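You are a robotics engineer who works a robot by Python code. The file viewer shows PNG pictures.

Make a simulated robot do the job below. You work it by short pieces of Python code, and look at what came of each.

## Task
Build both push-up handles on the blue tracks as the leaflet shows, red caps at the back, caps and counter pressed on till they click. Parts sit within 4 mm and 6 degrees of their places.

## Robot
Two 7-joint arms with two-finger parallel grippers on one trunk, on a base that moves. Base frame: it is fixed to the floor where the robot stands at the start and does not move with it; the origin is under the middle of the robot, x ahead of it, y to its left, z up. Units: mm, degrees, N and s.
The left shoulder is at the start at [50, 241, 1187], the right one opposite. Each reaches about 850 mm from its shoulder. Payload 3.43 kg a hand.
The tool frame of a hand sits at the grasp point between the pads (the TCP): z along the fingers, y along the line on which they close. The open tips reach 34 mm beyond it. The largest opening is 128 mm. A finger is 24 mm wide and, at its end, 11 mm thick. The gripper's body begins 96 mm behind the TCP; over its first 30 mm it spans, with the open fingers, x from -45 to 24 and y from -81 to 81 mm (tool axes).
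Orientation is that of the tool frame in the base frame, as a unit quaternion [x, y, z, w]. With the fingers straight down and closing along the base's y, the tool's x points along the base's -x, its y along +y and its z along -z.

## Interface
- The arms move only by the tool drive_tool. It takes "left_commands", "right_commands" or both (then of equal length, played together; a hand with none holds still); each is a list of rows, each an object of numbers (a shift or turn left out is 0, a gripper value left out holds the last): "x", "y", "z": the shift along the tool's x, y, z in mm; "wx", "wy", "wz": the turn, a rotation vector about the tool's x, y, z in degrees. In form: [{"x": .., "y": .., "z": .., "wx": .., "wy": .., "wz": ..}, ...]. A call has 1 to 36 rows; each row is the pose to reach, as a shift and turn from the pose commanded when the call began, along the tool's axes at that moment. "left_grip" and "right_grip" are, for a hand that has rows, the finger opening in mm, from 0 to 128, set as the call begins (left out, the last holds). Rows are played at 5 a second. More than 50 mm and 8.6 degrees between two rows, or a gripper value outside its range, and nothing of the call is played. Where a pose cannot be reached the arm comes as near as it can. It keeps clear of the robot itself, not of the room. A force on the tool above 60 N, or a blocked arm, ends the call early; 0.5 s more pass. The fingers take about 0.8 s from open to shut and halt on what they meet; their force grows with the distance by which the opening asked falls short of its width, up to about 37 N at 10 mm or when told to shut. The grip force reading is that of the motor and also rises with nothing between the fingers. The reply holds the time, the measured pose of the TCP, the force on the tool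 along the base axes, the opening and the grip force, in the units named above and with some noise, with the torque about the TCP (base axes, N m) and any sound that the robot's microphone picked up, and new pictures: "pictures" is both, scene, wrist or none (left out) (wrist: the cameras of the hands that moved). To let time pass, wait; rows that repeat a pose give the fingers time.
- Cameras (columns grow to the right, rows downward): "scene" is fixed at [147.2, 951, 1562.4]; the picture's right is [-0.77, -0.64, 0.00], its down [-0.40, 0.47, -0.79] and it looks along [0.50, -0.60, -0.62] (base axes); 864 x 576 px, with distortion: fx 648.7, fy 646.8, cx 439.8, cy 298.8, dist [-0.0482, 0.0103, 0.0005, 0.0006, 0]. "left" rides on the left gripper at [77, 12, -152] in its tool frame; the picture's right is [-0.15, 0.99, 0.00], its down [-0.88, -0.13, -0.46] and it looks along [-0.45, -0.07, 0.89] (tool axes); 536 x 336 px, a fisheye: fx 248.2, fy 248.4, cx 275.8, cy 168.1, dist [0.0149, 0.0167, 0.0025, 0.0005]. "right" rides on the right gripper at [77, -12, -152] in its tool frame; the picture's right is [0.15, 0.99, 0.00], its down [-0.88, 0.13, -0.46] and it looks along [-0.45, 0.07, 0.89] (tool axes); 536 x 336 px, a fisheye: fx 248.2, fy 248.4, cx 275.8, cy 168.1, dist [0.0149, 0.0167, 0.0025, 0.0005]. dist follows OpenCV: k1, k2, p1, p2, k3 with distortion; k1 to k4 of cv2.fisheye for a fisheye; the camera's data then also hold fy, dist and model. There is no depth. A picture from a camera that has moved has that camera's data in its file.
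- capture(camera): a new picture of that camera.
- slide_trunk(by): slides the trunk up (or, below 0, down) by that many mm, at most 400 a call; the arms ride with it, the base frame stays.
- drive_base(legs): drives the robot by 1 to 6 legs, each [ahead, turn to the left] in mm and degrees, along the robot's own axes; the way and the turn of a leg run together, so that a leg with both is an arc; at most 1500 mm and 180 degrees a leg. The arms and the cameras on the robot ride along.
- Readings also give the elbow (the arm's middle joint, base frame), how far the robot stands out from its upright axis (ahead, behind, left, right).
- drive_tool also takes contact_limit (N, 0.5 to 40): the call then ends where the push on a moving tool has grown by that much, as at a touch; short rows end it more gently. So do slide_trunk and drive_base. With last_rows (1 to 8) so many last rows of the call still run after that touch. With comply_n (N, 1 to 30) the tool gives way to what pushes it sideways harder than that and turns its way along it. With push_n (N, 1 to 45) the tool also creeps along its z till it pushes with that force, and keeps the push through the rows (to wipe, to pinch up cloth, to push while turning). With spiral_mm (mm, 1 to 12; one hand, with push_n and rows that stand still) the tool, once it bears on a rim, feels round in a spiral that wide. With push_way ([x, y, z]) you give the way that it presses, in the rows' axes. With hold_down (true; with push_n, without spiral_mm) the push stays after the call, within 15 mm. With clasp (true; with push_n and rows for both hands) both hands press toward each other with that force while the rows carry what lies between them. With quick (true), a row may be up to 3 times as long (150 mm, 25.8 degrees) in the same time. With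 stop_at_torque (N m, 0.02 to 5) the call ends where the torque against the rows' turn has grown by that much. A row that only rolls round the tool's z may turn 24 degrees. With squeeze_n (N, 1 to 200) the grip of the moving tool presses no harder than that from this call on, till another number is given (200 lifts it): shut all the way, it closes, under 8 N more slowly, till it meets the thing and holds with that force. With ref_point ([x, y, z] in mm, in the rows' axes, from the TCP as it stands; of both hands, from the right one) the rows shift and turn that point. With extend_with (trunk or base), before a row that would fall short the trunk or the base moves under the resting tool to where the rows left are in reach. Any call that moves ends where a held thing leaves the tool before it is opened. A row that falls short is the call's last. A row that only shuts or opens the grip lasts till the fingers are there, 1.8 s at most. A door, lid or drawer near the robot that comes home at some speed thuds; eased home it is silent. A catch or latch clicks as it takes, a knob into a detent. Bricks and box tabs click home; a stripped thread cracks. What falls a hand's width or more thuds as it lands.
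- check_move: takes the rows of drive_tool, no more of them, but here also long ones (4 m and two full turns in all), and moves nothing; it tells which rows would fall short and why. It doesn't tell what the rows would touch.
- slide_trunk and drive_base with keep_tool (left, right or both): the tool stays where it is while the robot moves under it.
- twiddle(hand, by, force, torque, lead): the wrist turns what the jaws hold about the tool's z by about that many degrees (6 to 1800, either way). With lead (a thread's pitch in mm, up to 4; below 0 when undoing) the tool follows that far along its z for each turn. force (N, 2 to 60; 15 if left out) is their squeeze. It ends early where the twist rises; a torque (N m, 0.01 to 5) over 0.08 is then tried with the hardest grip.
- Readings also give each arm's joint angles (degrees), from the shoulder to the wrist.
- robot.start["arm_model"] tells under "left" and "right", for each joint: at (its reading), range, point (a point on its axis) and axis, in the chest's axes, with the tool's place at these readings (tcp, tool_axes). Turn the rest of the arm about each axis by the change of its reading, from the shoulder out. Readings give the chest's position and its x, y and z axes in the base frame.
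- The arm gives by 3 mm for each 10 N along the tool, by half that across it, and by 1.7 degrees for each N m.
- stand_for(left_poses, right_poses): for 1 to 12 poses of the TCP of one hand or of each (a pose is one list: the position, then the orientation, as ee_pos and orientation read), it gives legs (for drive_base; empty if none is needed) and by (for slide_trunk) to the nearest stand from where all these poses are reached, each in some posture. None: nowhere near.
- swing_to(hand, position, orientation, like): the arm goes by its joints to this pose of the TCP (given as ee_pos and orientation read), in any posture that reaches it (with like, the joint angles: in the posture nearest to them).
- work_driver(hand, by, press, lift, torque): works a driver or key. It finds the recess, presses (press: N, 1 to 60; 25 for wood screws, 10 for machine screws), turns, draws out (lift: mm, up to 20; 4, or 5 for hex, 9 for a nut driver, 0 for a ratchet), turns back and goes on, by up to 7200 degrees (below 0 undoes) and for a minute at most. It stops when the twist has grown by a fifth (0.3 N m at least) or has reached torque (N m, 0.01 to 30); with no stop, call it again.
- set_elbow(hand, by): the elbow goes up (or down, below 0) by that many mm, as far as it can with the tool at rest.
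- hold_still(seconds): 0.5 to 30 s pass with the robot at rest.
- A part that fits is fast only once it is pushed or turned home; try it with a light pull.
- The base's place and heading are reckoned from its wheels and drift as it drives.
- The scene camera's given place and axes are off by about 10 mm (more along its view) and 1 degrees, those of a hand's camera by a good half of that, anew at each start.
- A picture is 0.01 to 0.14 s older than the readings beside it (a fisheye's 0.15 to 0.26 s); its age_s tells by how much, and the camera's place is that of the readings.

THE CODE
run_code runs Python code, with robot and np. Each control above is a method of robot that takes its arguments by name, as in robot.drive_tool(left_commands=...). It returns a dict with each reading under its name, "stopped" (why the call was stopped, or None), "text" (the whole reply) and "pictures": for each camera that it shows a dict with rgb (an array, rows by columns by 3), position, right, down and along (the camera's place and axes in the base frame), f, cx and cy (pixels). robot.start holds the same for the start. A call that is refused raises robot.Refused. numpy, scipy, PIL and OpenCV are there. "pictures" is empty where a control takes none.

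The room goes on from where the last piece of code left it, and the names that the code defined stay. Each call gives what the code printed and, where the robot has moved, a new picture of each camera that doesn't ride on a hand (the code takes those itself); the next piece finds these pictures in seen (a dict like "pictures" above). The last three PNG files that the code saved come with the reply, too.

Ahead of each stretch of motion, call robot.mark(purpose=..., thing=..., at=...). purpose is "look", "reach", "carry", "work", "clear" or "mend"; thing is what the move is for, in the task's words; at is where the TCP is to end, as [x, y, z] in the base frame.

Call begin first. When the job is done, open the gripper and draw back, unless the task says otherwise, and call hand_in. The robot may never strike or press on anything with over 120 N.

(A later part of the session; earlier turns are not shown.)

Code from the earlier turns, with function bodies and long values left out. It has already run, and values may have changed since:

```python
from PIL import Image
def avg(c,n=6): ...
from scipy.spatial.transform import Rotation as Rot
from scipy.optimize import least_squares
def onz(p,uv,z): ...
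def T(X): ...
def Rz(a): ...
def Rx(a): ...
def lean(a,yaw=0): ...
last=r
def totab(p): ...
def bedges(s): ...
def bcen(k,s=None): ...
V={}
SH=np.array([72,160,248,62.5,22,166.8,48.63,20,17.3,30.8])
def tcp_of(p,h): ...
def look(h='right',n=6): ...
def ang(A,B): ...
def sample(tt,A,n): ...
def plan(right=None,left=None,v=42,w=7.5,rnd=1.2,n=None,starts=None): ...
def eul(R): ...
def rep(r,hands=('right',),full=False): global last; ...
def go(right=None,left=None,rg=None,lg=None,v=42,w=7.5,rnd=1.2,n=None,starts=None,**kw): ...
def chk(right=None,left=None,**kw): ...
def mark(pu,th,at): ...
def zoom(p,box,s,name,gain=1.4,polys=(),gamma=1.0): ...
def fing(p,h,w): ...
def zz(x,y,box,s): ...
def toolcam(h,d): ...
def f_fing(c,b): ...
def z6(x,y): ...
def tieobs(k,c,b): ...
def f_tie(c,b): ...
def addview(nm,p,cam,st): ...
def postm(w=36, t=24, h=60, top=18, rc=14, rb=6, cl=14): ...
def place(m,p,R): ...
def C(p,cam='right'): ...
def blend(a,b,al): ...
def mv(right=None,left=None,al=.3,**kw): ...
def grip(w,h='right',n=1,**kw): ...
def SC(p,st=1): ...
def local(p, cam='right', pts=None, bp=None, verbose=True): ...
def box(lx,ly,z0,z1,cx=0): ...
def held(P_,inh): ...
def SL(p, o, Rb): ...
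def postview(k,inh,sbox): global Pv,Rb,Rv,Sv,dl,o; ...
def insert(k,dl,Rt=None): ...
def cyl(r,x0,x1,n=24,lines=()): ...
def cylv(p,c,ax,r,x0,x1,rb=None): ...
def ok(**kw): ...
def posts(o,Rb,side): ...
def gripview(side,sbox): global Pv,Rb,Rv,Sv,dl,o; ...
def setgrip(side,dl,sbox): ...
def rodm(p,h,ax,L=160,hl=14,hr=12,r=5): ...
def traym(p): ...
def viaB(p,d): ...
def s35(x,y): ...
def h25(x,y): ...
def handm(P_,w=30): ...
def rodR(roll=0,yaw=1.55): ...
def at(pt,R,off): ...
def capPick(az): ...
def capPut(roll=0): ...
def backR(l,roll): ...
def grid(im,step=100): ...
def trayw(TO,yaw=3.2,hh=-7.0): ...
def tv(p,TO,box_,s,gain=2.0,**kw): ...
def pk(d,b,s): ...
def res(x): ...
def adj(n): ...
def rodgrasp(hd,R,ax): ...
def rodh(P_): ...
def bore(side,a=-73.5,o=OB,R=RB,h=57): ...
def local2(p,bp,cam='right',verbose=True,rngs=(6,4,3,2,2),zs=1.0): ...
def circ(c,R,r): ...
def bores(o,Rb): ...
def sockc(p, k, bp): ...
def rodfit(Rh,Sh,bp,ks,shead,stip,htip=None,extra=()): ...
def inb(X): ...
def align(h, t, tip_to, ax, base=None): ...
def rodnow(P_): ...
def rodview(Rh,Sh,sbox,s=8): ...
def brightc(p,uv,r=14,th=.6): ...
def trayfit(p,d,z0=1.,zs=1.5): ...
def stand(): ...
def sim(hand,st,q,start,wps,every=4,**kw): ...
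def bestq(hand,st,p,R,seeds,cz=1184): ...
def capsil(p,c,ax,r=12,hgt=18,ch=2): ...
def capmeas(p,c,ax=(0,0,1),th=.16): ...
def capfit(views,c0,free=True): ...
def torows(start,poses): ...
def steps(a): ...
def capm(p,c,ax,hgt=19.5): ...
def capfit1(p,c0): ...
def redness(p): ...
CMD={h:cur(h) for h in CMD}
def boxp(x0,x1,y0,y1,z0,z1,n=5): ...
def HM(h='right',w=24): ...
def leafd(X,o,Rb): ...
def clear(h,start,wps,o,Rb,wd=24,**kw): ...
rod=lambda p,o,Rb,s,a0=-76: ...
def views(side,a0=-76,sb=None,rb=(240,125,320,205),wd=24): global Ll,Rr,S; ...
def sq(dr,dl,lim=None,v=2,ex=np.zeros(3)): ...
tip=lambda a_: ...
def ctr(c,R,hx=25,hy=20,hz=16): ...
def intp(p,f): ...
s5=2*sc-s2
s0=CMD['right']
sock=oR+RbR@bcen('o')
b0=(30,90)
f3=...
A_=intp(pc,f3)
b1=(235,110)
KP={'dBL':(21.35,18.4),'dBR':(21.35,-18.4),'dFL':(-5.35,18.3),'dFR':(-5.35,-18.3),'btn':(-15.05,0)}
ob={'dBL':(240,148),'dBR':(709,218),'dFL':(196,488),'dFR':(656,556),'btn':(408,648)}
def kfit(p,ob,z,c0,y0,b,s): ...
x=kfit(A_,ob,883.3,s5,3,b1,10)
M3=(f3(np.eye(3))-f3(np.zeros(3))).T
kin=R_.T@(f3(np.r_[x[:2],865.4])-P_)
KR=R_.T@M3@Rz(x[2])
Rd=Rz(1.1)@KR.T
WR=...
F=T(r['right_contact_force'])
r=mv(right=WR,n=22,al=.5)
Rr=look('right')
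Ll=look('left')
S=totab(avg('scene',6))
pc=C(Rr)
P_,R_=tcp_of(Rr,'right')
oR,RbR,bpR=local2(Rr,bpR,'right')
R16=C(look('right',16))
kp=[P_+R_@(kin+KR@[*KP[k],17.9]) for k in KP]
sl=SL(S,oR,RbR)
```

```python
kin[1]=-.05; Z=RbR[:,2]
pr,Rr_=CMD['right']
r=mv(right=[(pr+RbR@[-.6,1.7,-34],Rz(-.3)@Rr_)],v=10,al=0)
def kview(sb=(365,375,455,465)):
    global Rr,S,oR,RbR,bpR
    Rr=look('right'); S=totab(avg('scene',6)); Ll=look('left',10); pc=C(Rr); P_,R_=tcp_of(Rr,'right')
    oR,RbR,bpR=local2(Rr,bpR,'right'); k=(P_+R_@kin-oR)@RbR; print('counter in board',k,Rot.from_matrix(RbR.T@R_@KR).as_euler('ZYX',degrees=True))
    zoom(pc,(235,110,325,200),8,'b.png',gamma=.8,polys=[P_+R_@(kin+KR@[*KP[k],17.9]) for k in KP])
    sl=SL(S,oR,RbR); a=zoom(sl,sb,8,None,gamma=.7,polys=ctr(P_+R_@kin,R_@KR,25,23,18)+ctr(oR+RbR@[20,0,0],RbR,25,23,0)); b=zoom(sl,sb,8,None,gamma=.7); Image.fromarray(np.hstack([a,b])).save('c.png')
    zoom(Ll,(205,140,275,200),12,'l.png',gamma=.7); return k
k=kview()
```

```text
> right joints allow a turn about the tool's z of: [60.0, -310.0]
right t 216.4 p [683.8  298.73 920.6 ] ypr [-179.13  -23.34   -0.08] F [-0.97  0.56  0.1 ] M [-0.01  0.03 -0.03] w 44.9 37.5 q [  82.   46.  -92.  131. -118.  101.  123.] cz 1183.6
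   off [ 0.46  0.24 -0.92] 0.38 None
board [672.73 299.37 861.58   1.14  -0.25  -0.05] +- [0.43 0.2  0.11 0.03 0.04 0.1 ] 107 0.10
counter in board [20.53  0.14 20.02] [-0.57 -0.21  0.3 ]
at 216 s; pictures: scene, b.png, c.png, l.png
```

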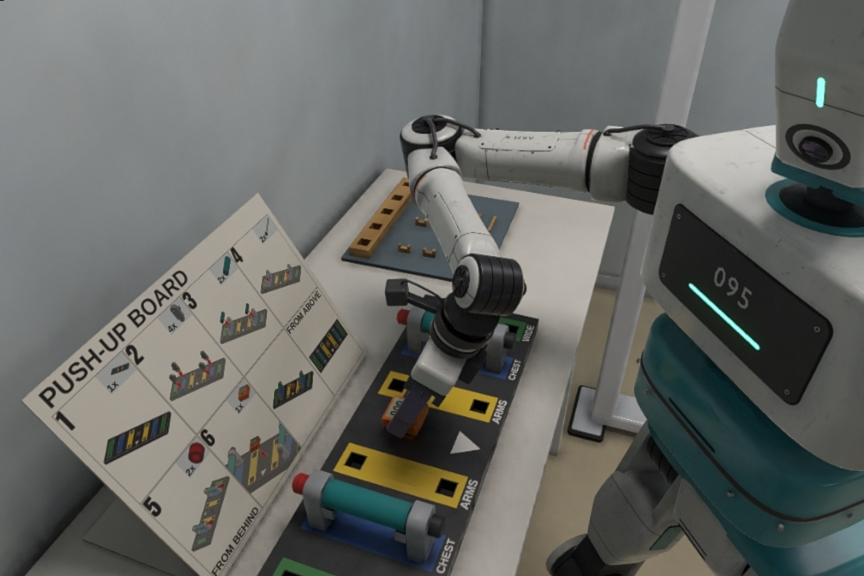

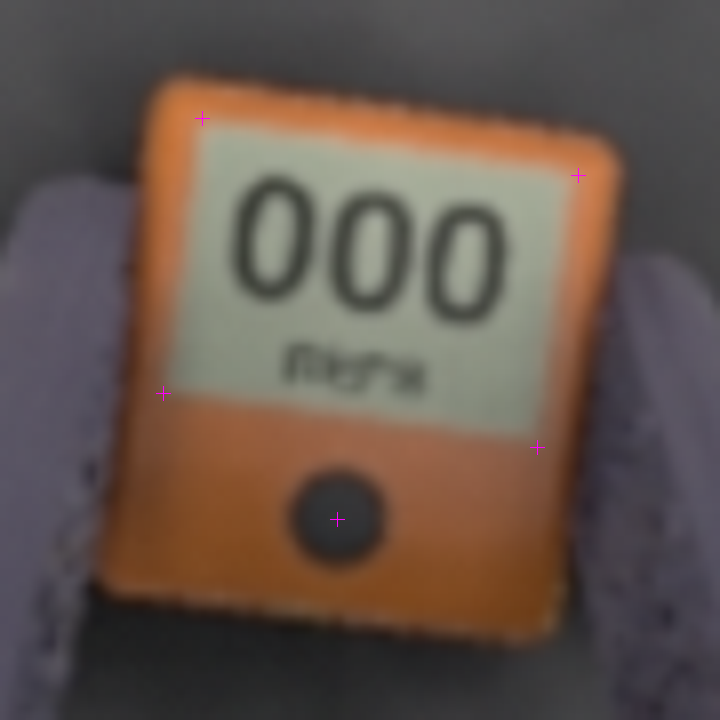

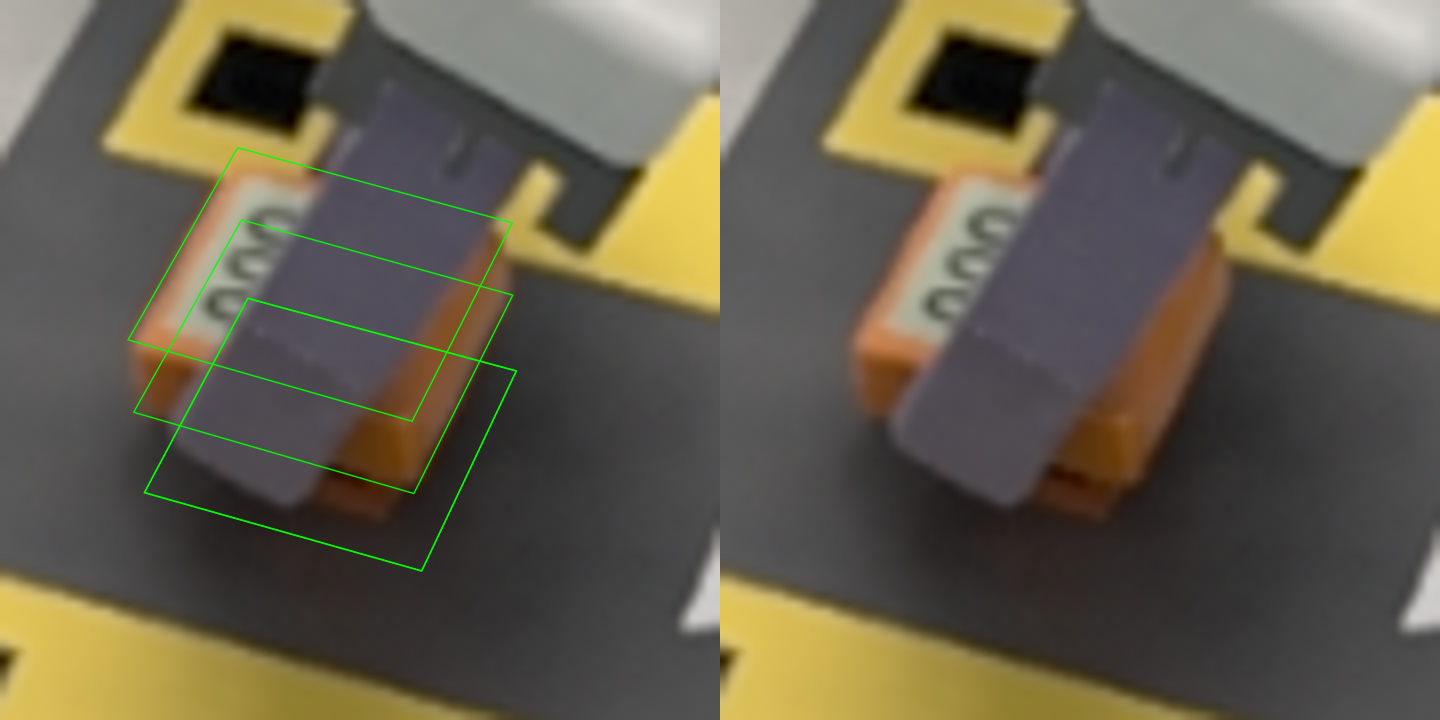

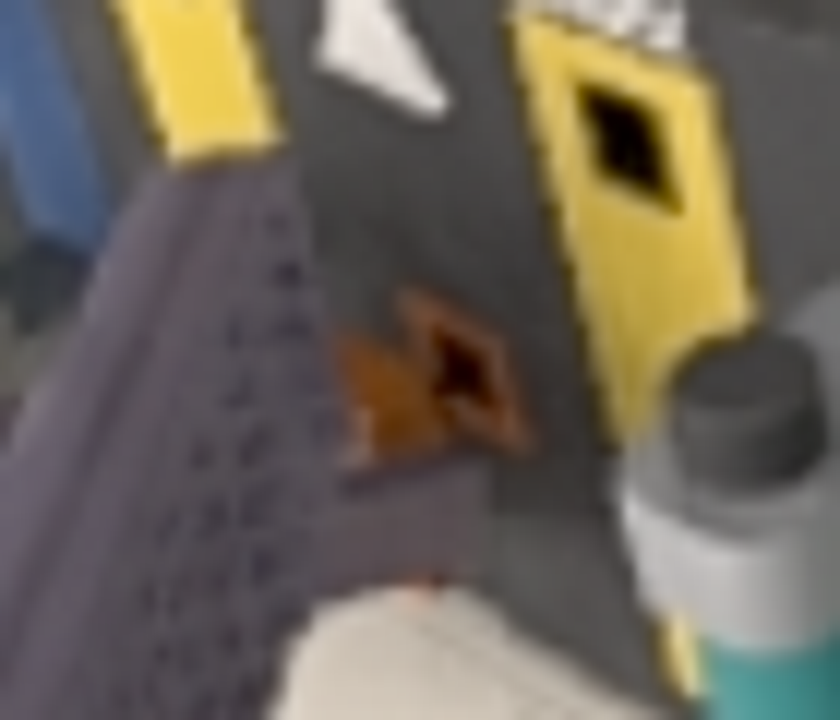

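```python
pr,Rr_=CMD['right']
mark('work','press the counter into the orange socket',pr+[0,0,-20])
r=mv(right=[(pr+RbR@[-.4,-.15,-4],Rr_),(pr+RbR@[-.4,-.15,-19.5],Rr_)],v=3,al=0,contact_limit=5)
k=kview()
```

```text
> right joints allow a turn about the tool's z of: [60.0, -310.0]
  > stopped in row 7 (right hand): the force on the tool changed by as much as was asked; the commanded pose now lies on the row's line, as far along as the tool got
right t 218.2 p [683.32 298.11 911.23] ypr [-179.08  -23.2    -0.04] F [-0.11 -0.92  0.2 ] M [-0.    0.02  0.  ] w 44.9 37.1 q [  81.   45.  -92.  130. -120.  100.  123.] cz 1183.5
   off [ 0.36 -0.15  9.21] 0.30 stopped in row 7 (right hand): the force on the tool changed by as much as was asked; the commanded pose now lies on the row's line, as far along as the tool got
board [672.41 298.17 863.1    1.22  -0.13  -0.01] +- [0.42 0.17 0.09 0.03 0.03 0.1 ] 106 0.11
counter in board [20.45  0.21  9.13] [-0.63 -0.11  0.13]
at 218 s; pictures: scene, b.png, c.png, l.png
```

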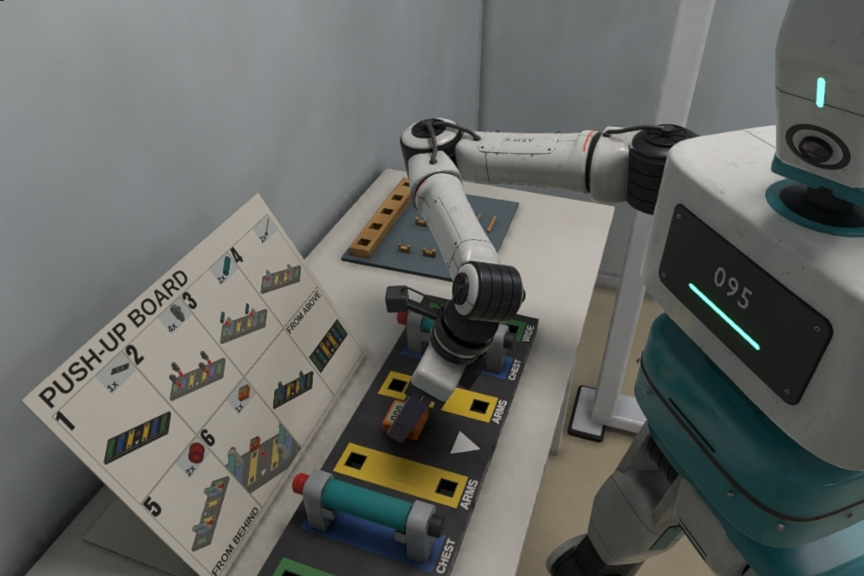

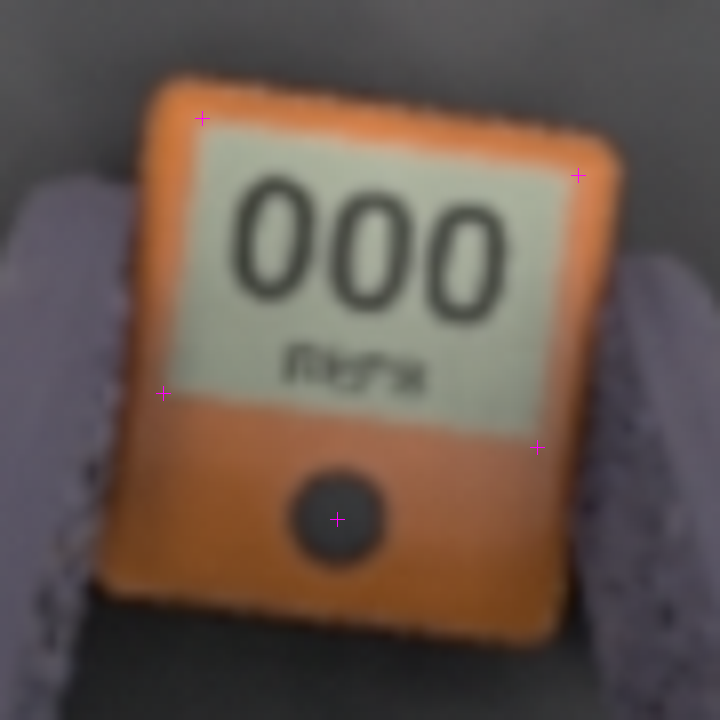

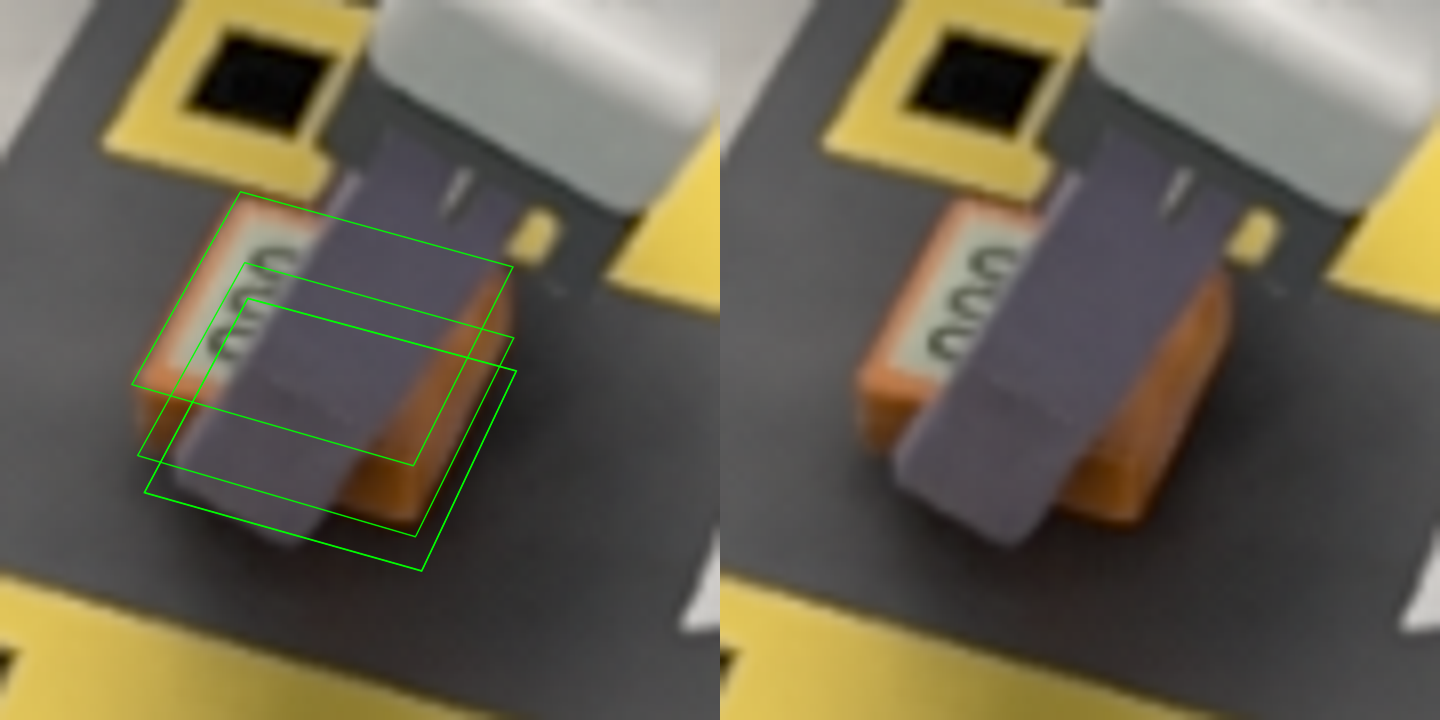

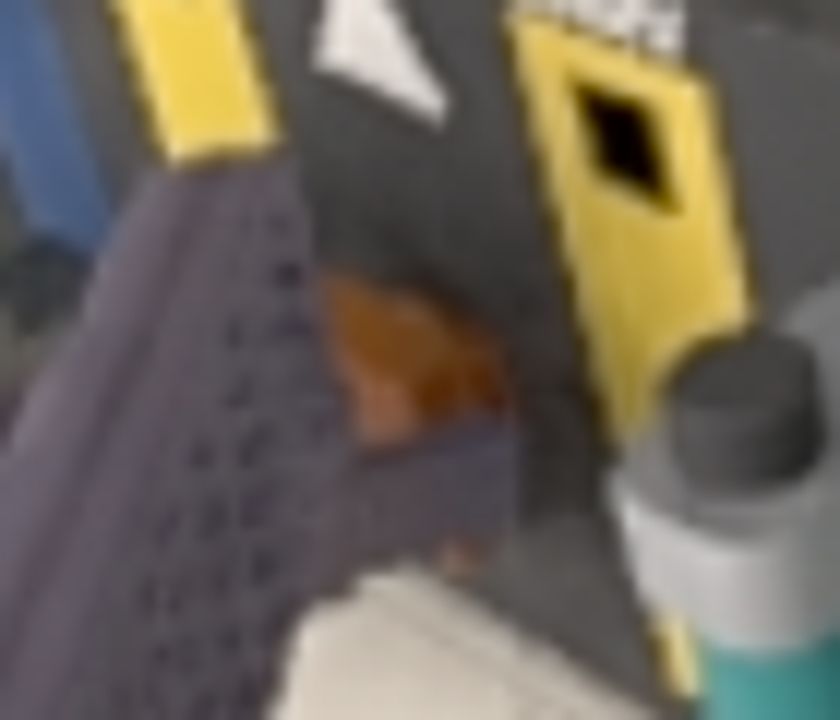

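```python
zoom(S,(335,165,435,265),9,'s.png',gamma=.8)
pr,Rr_=CMD['right']
r=mv(right=[(pr+RbR@[-.4,-.3,-3],Rr_)],v=2,al=0)
k=kview()
```

```text
> right joints allow a turn about the tool's z of: [60.0, -310.0]
right t 219.1 p [683.77 297.25 909.62] ypr [-179.06  -23.33   -0.  ] F [-0.02 -1.26 -0.1 ] M [-0.03  0.03 -0.02] w 44.9 37.8 q [  81.   45.  -93.  130. -120.  100.  123.] cz 1183.6
   off [ 0.84 -0.54  1.38] 0.14 None
board [672.9  297.35 863.06   1.27  -0.16  -0.04] +- [0.41 0.17 0.09 0.03 0.03 0.1 ] 104 0.09
counter in board [20.4   0.22  7.57] [-0.67 -0.22  0.12]
at 219 s; pictures: scene, b.png, c.png, l.png
```

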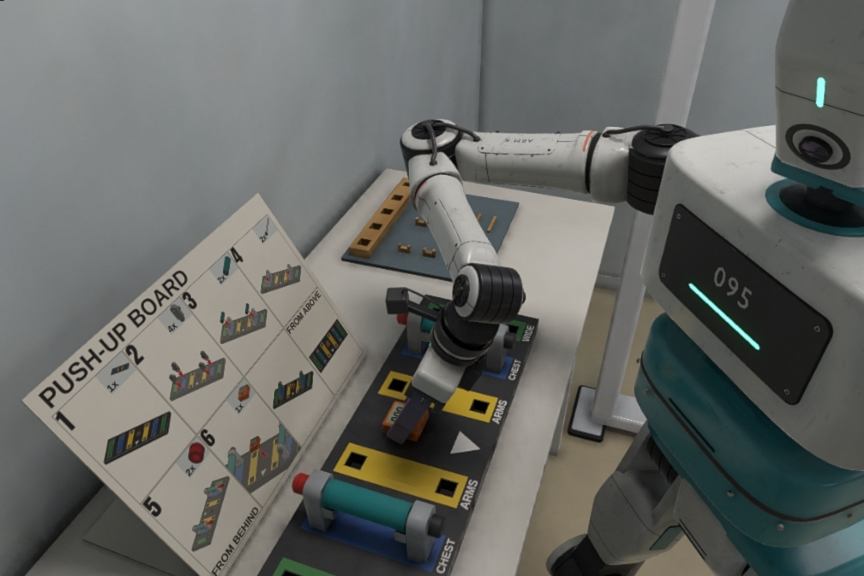

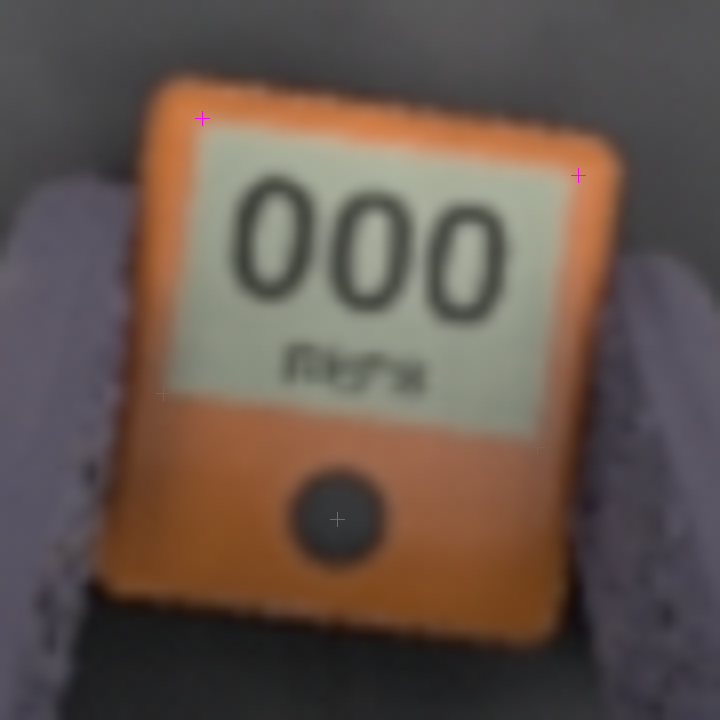

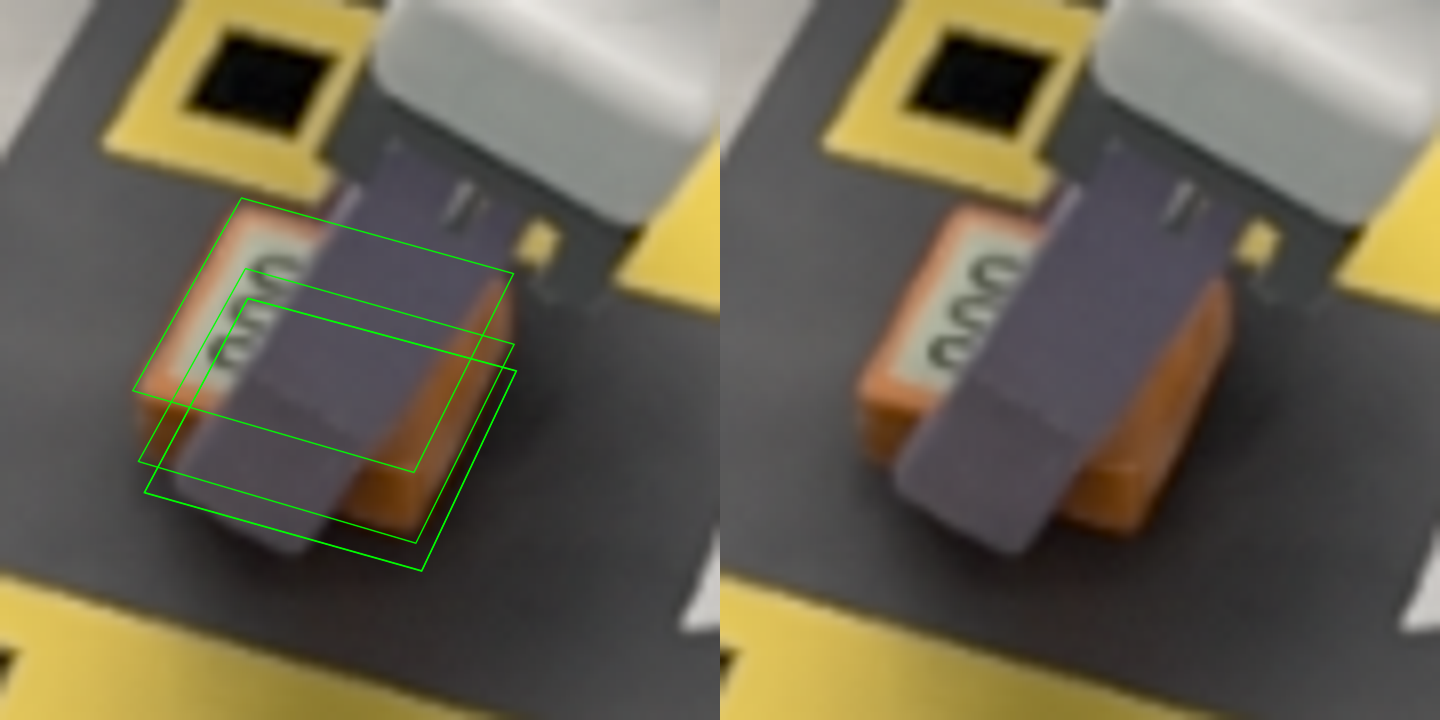

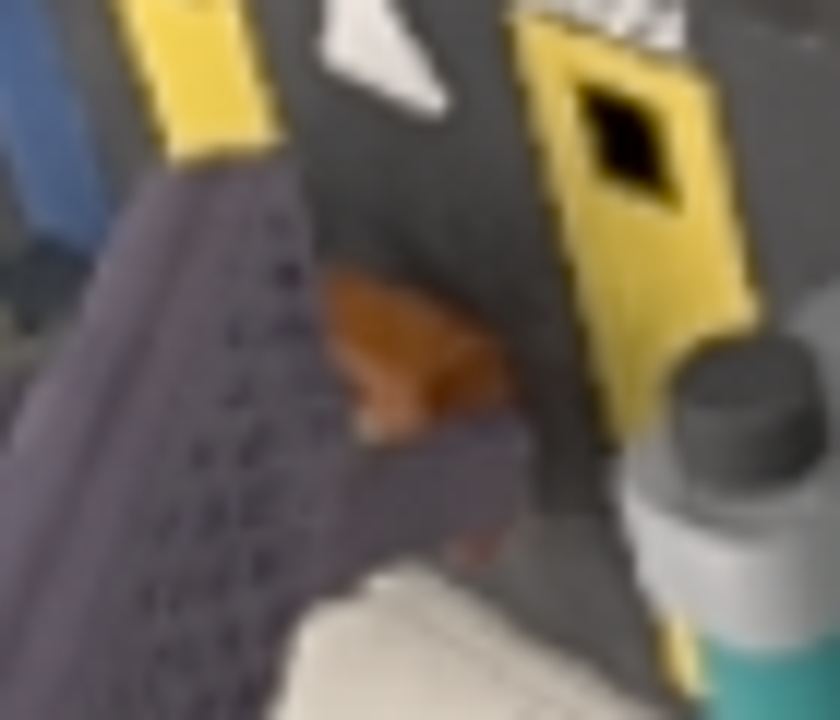

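```python
pr,Rr_=CMD['right']
r=mv(right=[(pr+RbR@[0,-.4,-11],Rr_)],v=2.5,al=0,contact_limit=22)
k=kview()
```

```text
> right joints allow a turn about the tool's z of: [60.0, -310.0]
  > heard: snap
right t 220.7 p [683.55 296.85 902.03] ypr [-179.02  -23.29    0.03] F [-1.76 -1.07  6.4 ] M [-0.12  0.01  0.  ] w 44.9 37.3 q [  80.   45.  -93.  130. -122.  100.  123.] cz 1183.7
   off [ 0.61 -0.51  4.79] 0.12 None
board [672.9  297.68 863.73   1.27  -0.26  -0.04] +- [0.39 0.16 0.08 0.03 0.03 0.1 ] 100 0.09
counter in board [20.14 -0.15 -0.72] [-0.65 -0.18  0.19]
at 221 s; pictures: scene, b.png, c.png, l.png
```

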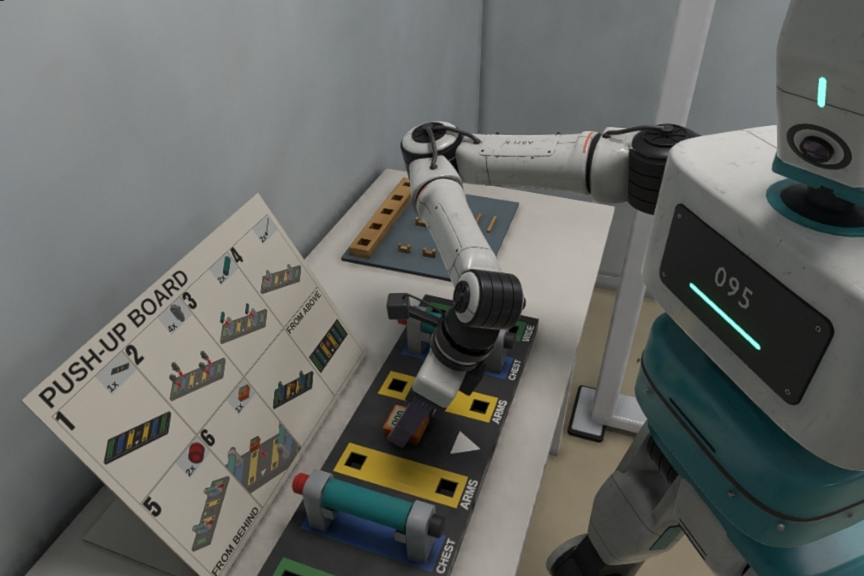

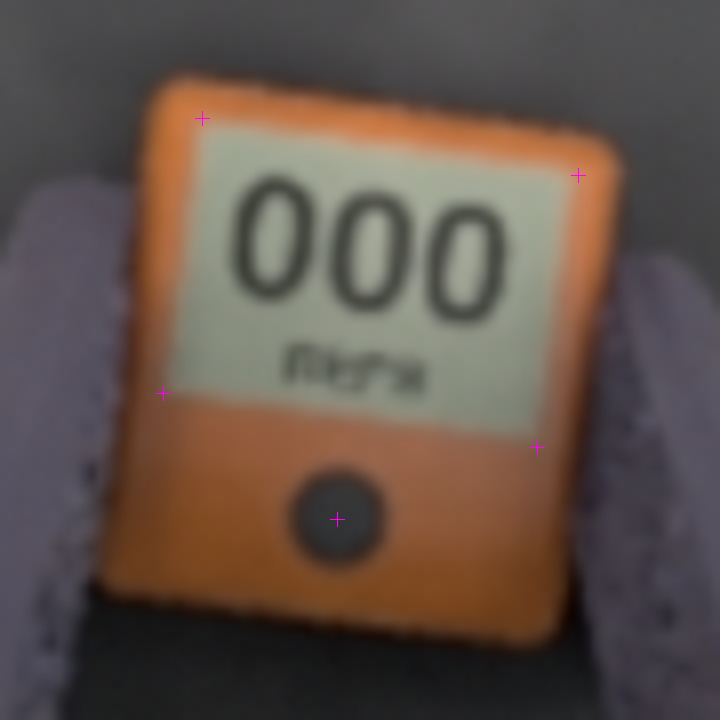

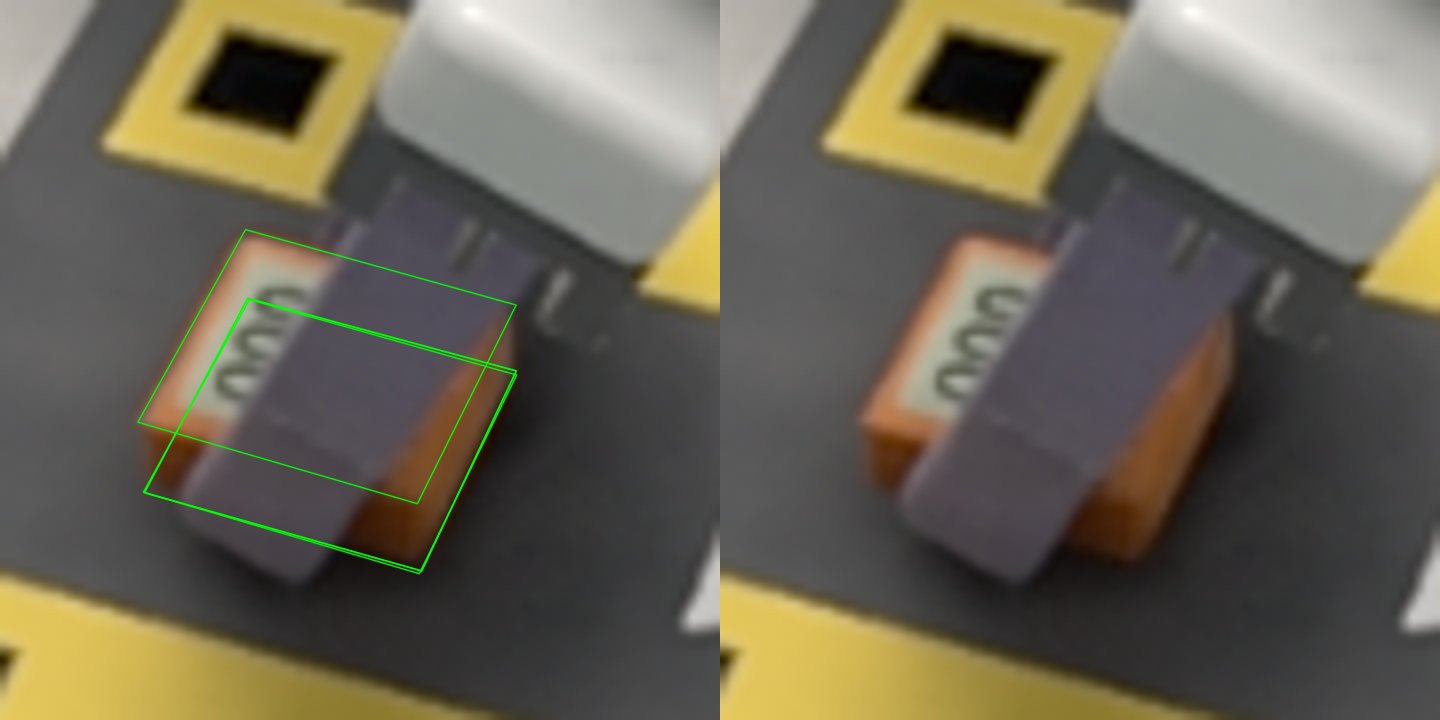

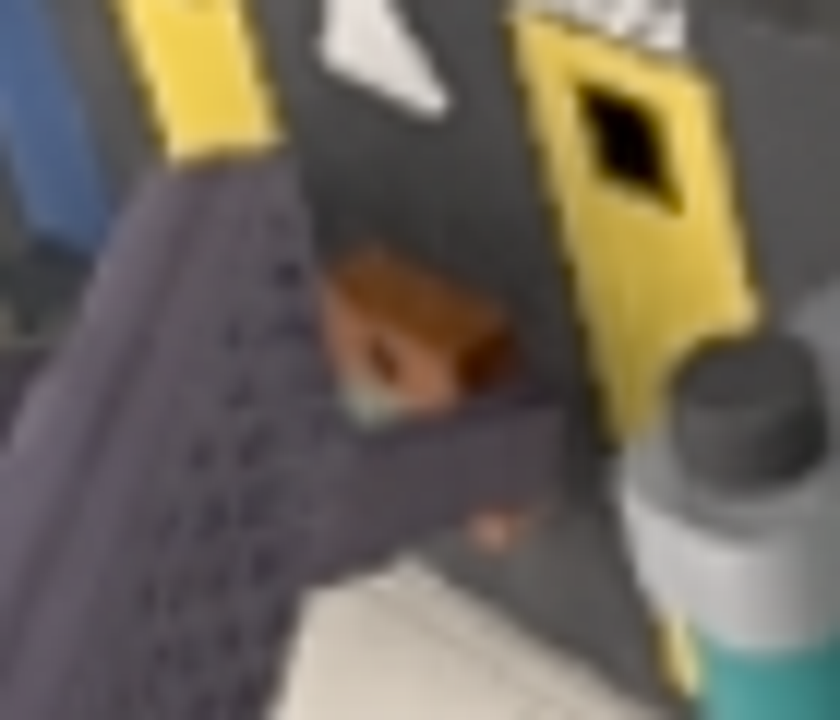

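```python
pr,Rr_=CMD['right']
mark('work','light pull on the counter to check it holds',pr+[0,0,7])
r=mv(right=[(pr+[0,0,7],Rr_)],v=4,al=0)
Rr=look('right'); P_,R_=tcp_of(Rr,'right'); o3,Rb3,_=local2(Rr,bpR,'right'); print((P_+R_@kin-o3)@Rb3)
s0=CMD['right']; WR=[(s0[0]+[-8,0,70],s0[1]),(np.array([690,270,1060.]),Rx(14)@lean(-18,181))]
qr=sim('right',stand(),last['right_joint angles'],s0,WR,every=2); clear('right',s0,WR,oR,RbR,70); chk(right=WR)
```

```text
> right joints allow a turn about the tool's z of: [60.0, -310.0]
right t 221.7 p [683.59 296.77 902.05] ypr [-179.    -23.19    0.06] F [-1.45  2.21 -8.9 ] M [-0.01 -0.15 -0.02] w 44.9 36.5 q [  80.   45.  -93.  130. -122.  100.  123.] cz 1183.4
   off [ 0.65 -0.59 -2.18] 0.10 None
board [673.   297.44 863.74   1.29  -0.22  -0.01] +- [0.39 0.16 0.08 0.03 0.03 0.09] 99 0.10
[20.1  -0.14 -0.71]
0 [  82.   45.  -93.  131. -119.  100.  123.] err 0 marg 13 [ 747.   41. 1153.]
2 [  90.   48.  -87.  134. -108.  103.  123.] err 0 marg 10 [ 748.   29. 1188.]
4 [ 96.  61. -78. 138. -97.  97. 115.] err 0 marg 6 [ 733.  -42. 1209.]
5 [ 98.  64. -76. 138. -94.  96. 113.] err 0 marg 6 [ 727.  -58. 1212.]
leaf,handle,zmin,umax
 [[ 120  137  155  166  174  179]
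 [  85   88   94   95  103  109]
 [ 883  912  946  977 1002 1014]
 [ 718  715  717  727  737  742]]
rows [6] every row is in reach
at 222 s; pictures: scene
```

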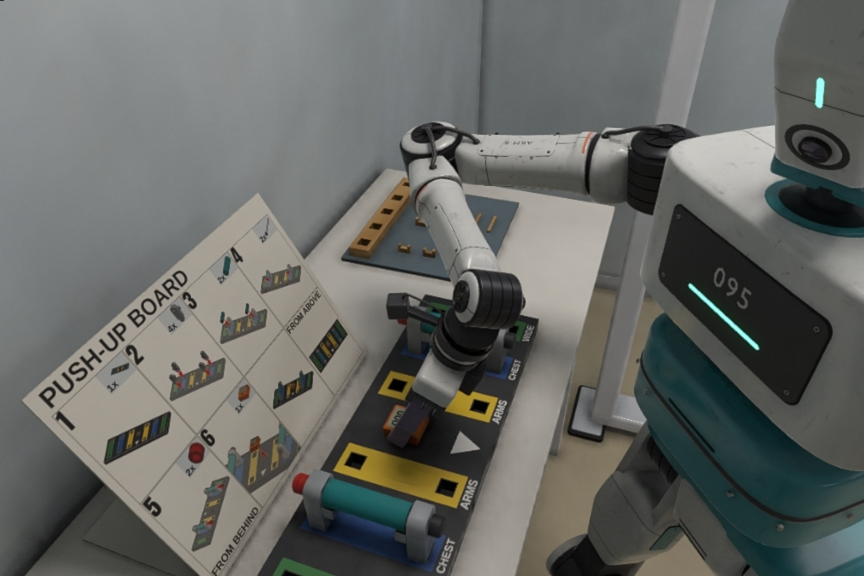

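```python
mark('clear','counter',WR[-1][0])
r=grip(80)
r=mv(right=WR,n=8,al=.5)
Rr=look('right',12); Ll=look('left',8); S=totab(avg('scene',10)); V['R60']=Rr; V['S60']=S; V['L60']=Ll
pc=C(Rr); oR,RbR,bpR=local2(Rr,bpR,'right'); sl=SL(S,oR,RbR)
def full(p):
    out=ctr(oR+RbR@[20,0,0],RbR,25,23,18)
    for s_ in (1,-1): out+=posts(oR,RbR,s_)[:2]+posts(oR,RbR,s_)[5:7]+cylv(p,bore(s_,-73.5,oR,RbR,56.5),RbR[:,0],12,-13,0)+capm(p,bore(s_,74,oR,RbR,56.5),RbR[:,0],18)
    return out
zoom(pc,(0,0,536,336),2.7,'r.png',polys=full(pc),gamma=.8)
a=zoom(sl,(280,285,550,565),3.2,None,polys=full(sl),gamma=.8); b=zoom(sl,(280,285,550,565),3.2,None,gamma=.8); Image.fromarray(np.hstack([a,b])).save('s.png')
zoom(Ll,(150,90,380,260),5,'l.png',gamma=.8)
```

```text
> right joints allow a turn about the tool's z of: [60.0, -310.0]
  > heard: pop
right t 222.9 p [683.38 296.57 902.12] ypr [-179.    -23.28   -0.04] F [-0.54 -0.02 -0.7 ] M [-0.02  0.02  0.  ] w 79.9 0.1 q [  80.   45.  -93.  130. -122.  100.  123.] cz 1183.6
  > right joints allow a turn about the tool's z of: [60.0, -280.0]
right t 225.0 p [ 689.06  270.03 1061.66] ypr [176.51 -17.79 -14.91] F [ 0.28 -0.1  -0.2 ] M [0.   0.01 0.02] w 79.9 0.1 q [ 99.  63. -75. 137. -93.  97. 113.] cz 1177.9
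   off [-0.94  0.03  1.66] 0.24 None
board [672.32 298.32 864.91   1.29   0.04   0.03] +- [0.87 0.35 0.18 0.03 0.05 0.13] 140 0.10
at 225 s; pictures: scene, r.png, s.png, l.png
```

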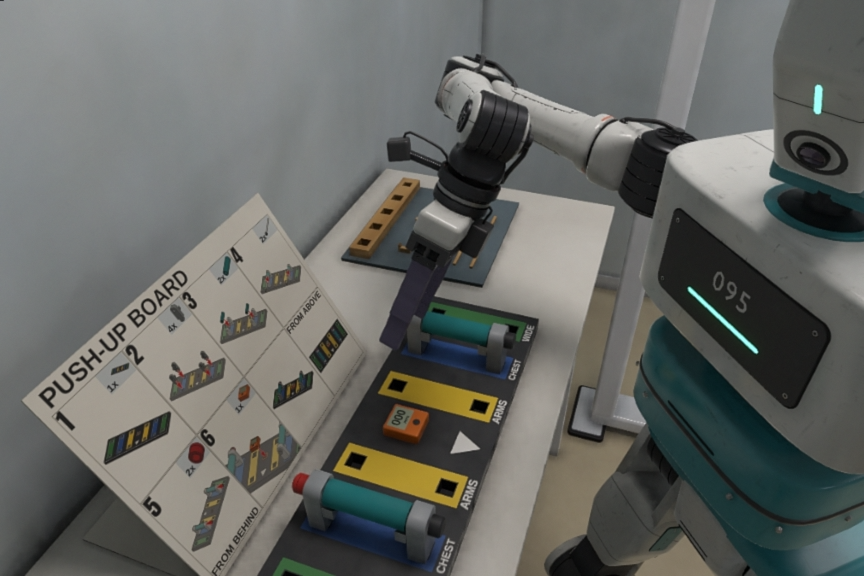

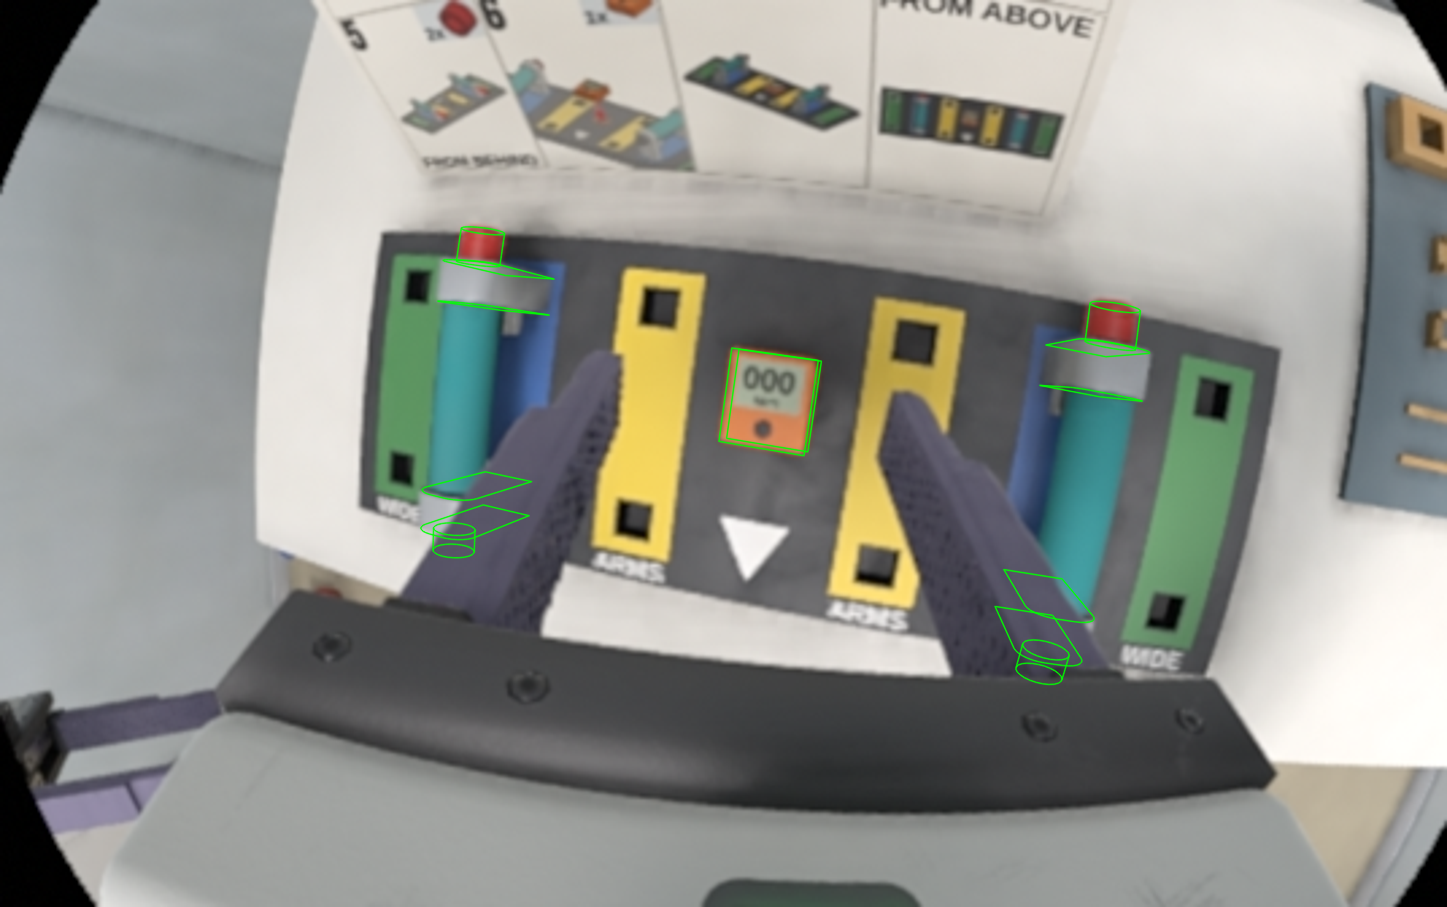

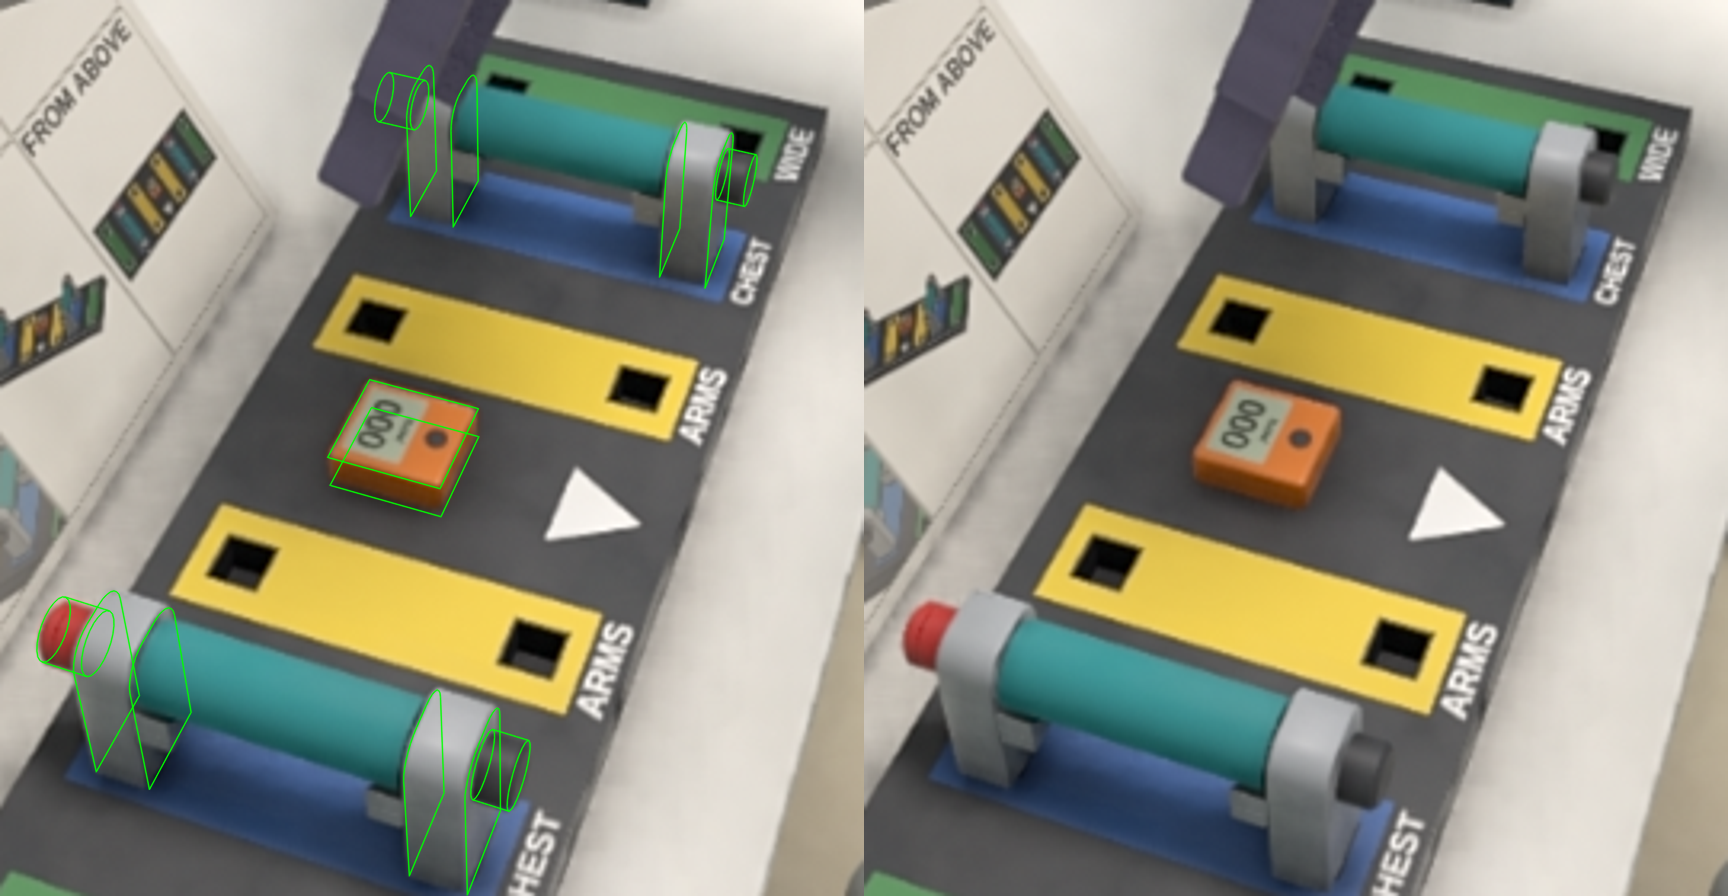

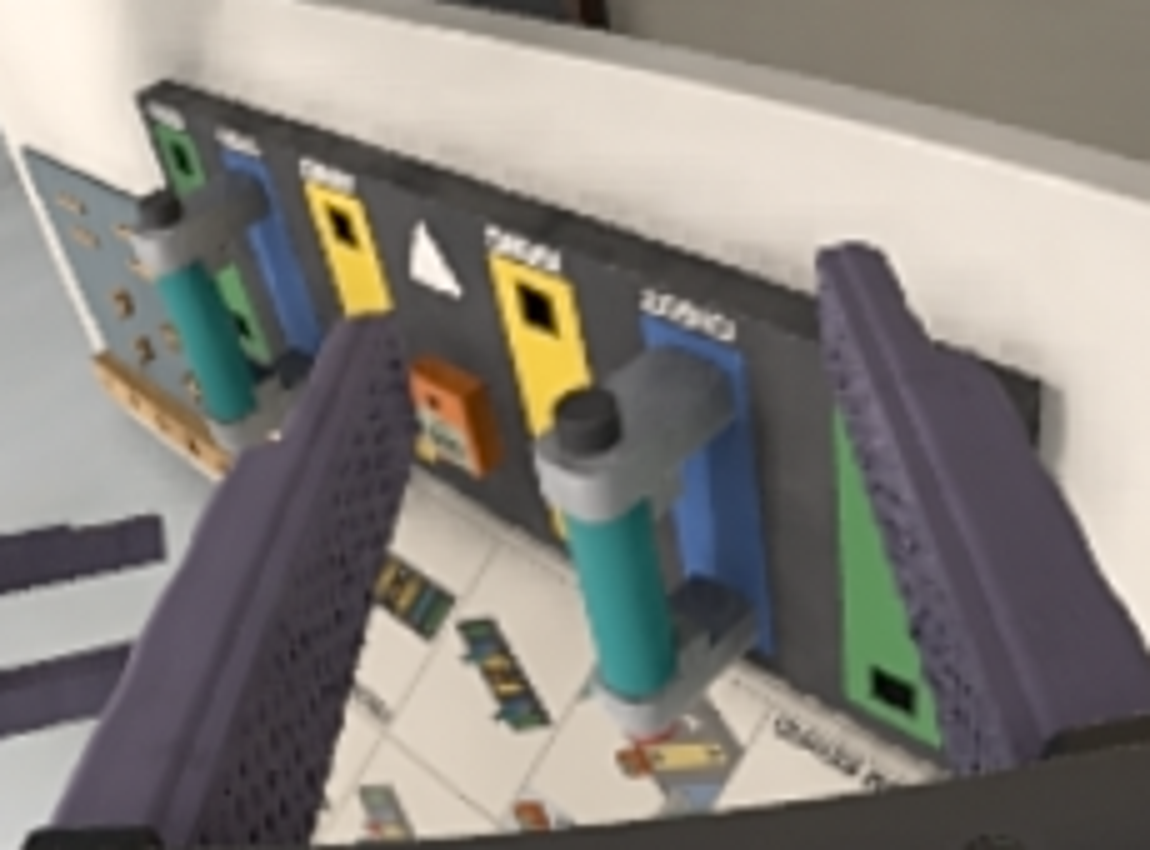

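```python
Rd=Rz(1.29-.3)@KR.T; sock=np.array([672.9,297.6,863.7])+Rz(1.29)@[20,0,-.7]; pg=at(sock,Rd,kin); print(pg,eul(Rd))
mark('mend','counter: grip it again after the pop',pg)
CMD['right']=tcp_of(Rr,'right')
r=mv(right=[(pg+[-6,0,75],Rd),(pg+[0,0,24],Rd)],rg=64,n=8,al=0)
Rr=look('right'); P_,R_=tcp_of(Rr,'right'); oR,RbR,bpR=local2(Rr,bpR,'right'); k=(P_+R_@kin-oR)@RbR; print(k,Rot.from_matrix(RbR.T@R_@KR).as_euler('ZYX',degrees=True))
pc=C(Rr); zoom(pc,(235,110,325,200),10,'b.png',gamma=.8,polys=[oR+RbR@[KP[k_][0]+20,KP[k_][1],17.3] for k_ in KP])
```

```text
[683.42 297.75 902.  ] [-178.68  -23.07   -0.04]
  > right joints allow a turn about the tool's z of: [60.0, -300.0]
right t 227.0 p [683.95 297.05 923.64] ypr [-178.5   -23.12    0.41] F [-0.23 -0.66 -0.2 ] M [ 0.01 -0.01  0.04] w 63.8 0.1 q [  87.   45.  -94.  131. -115.  100.  123.] cz 1176.5
   off [ 0.53 -0.7  -2.36] 0.42 None
board [673.56 298.35 861.62   1.23  -0.21   0.04] +- [0.46 0.22 0.12 0.03 0.04 0.1 ] 105 0.10
[20.02 -0.95 22.98] [-0.24 -0.09 -0.21]
at 227 s; pictures: scene, b.png
```

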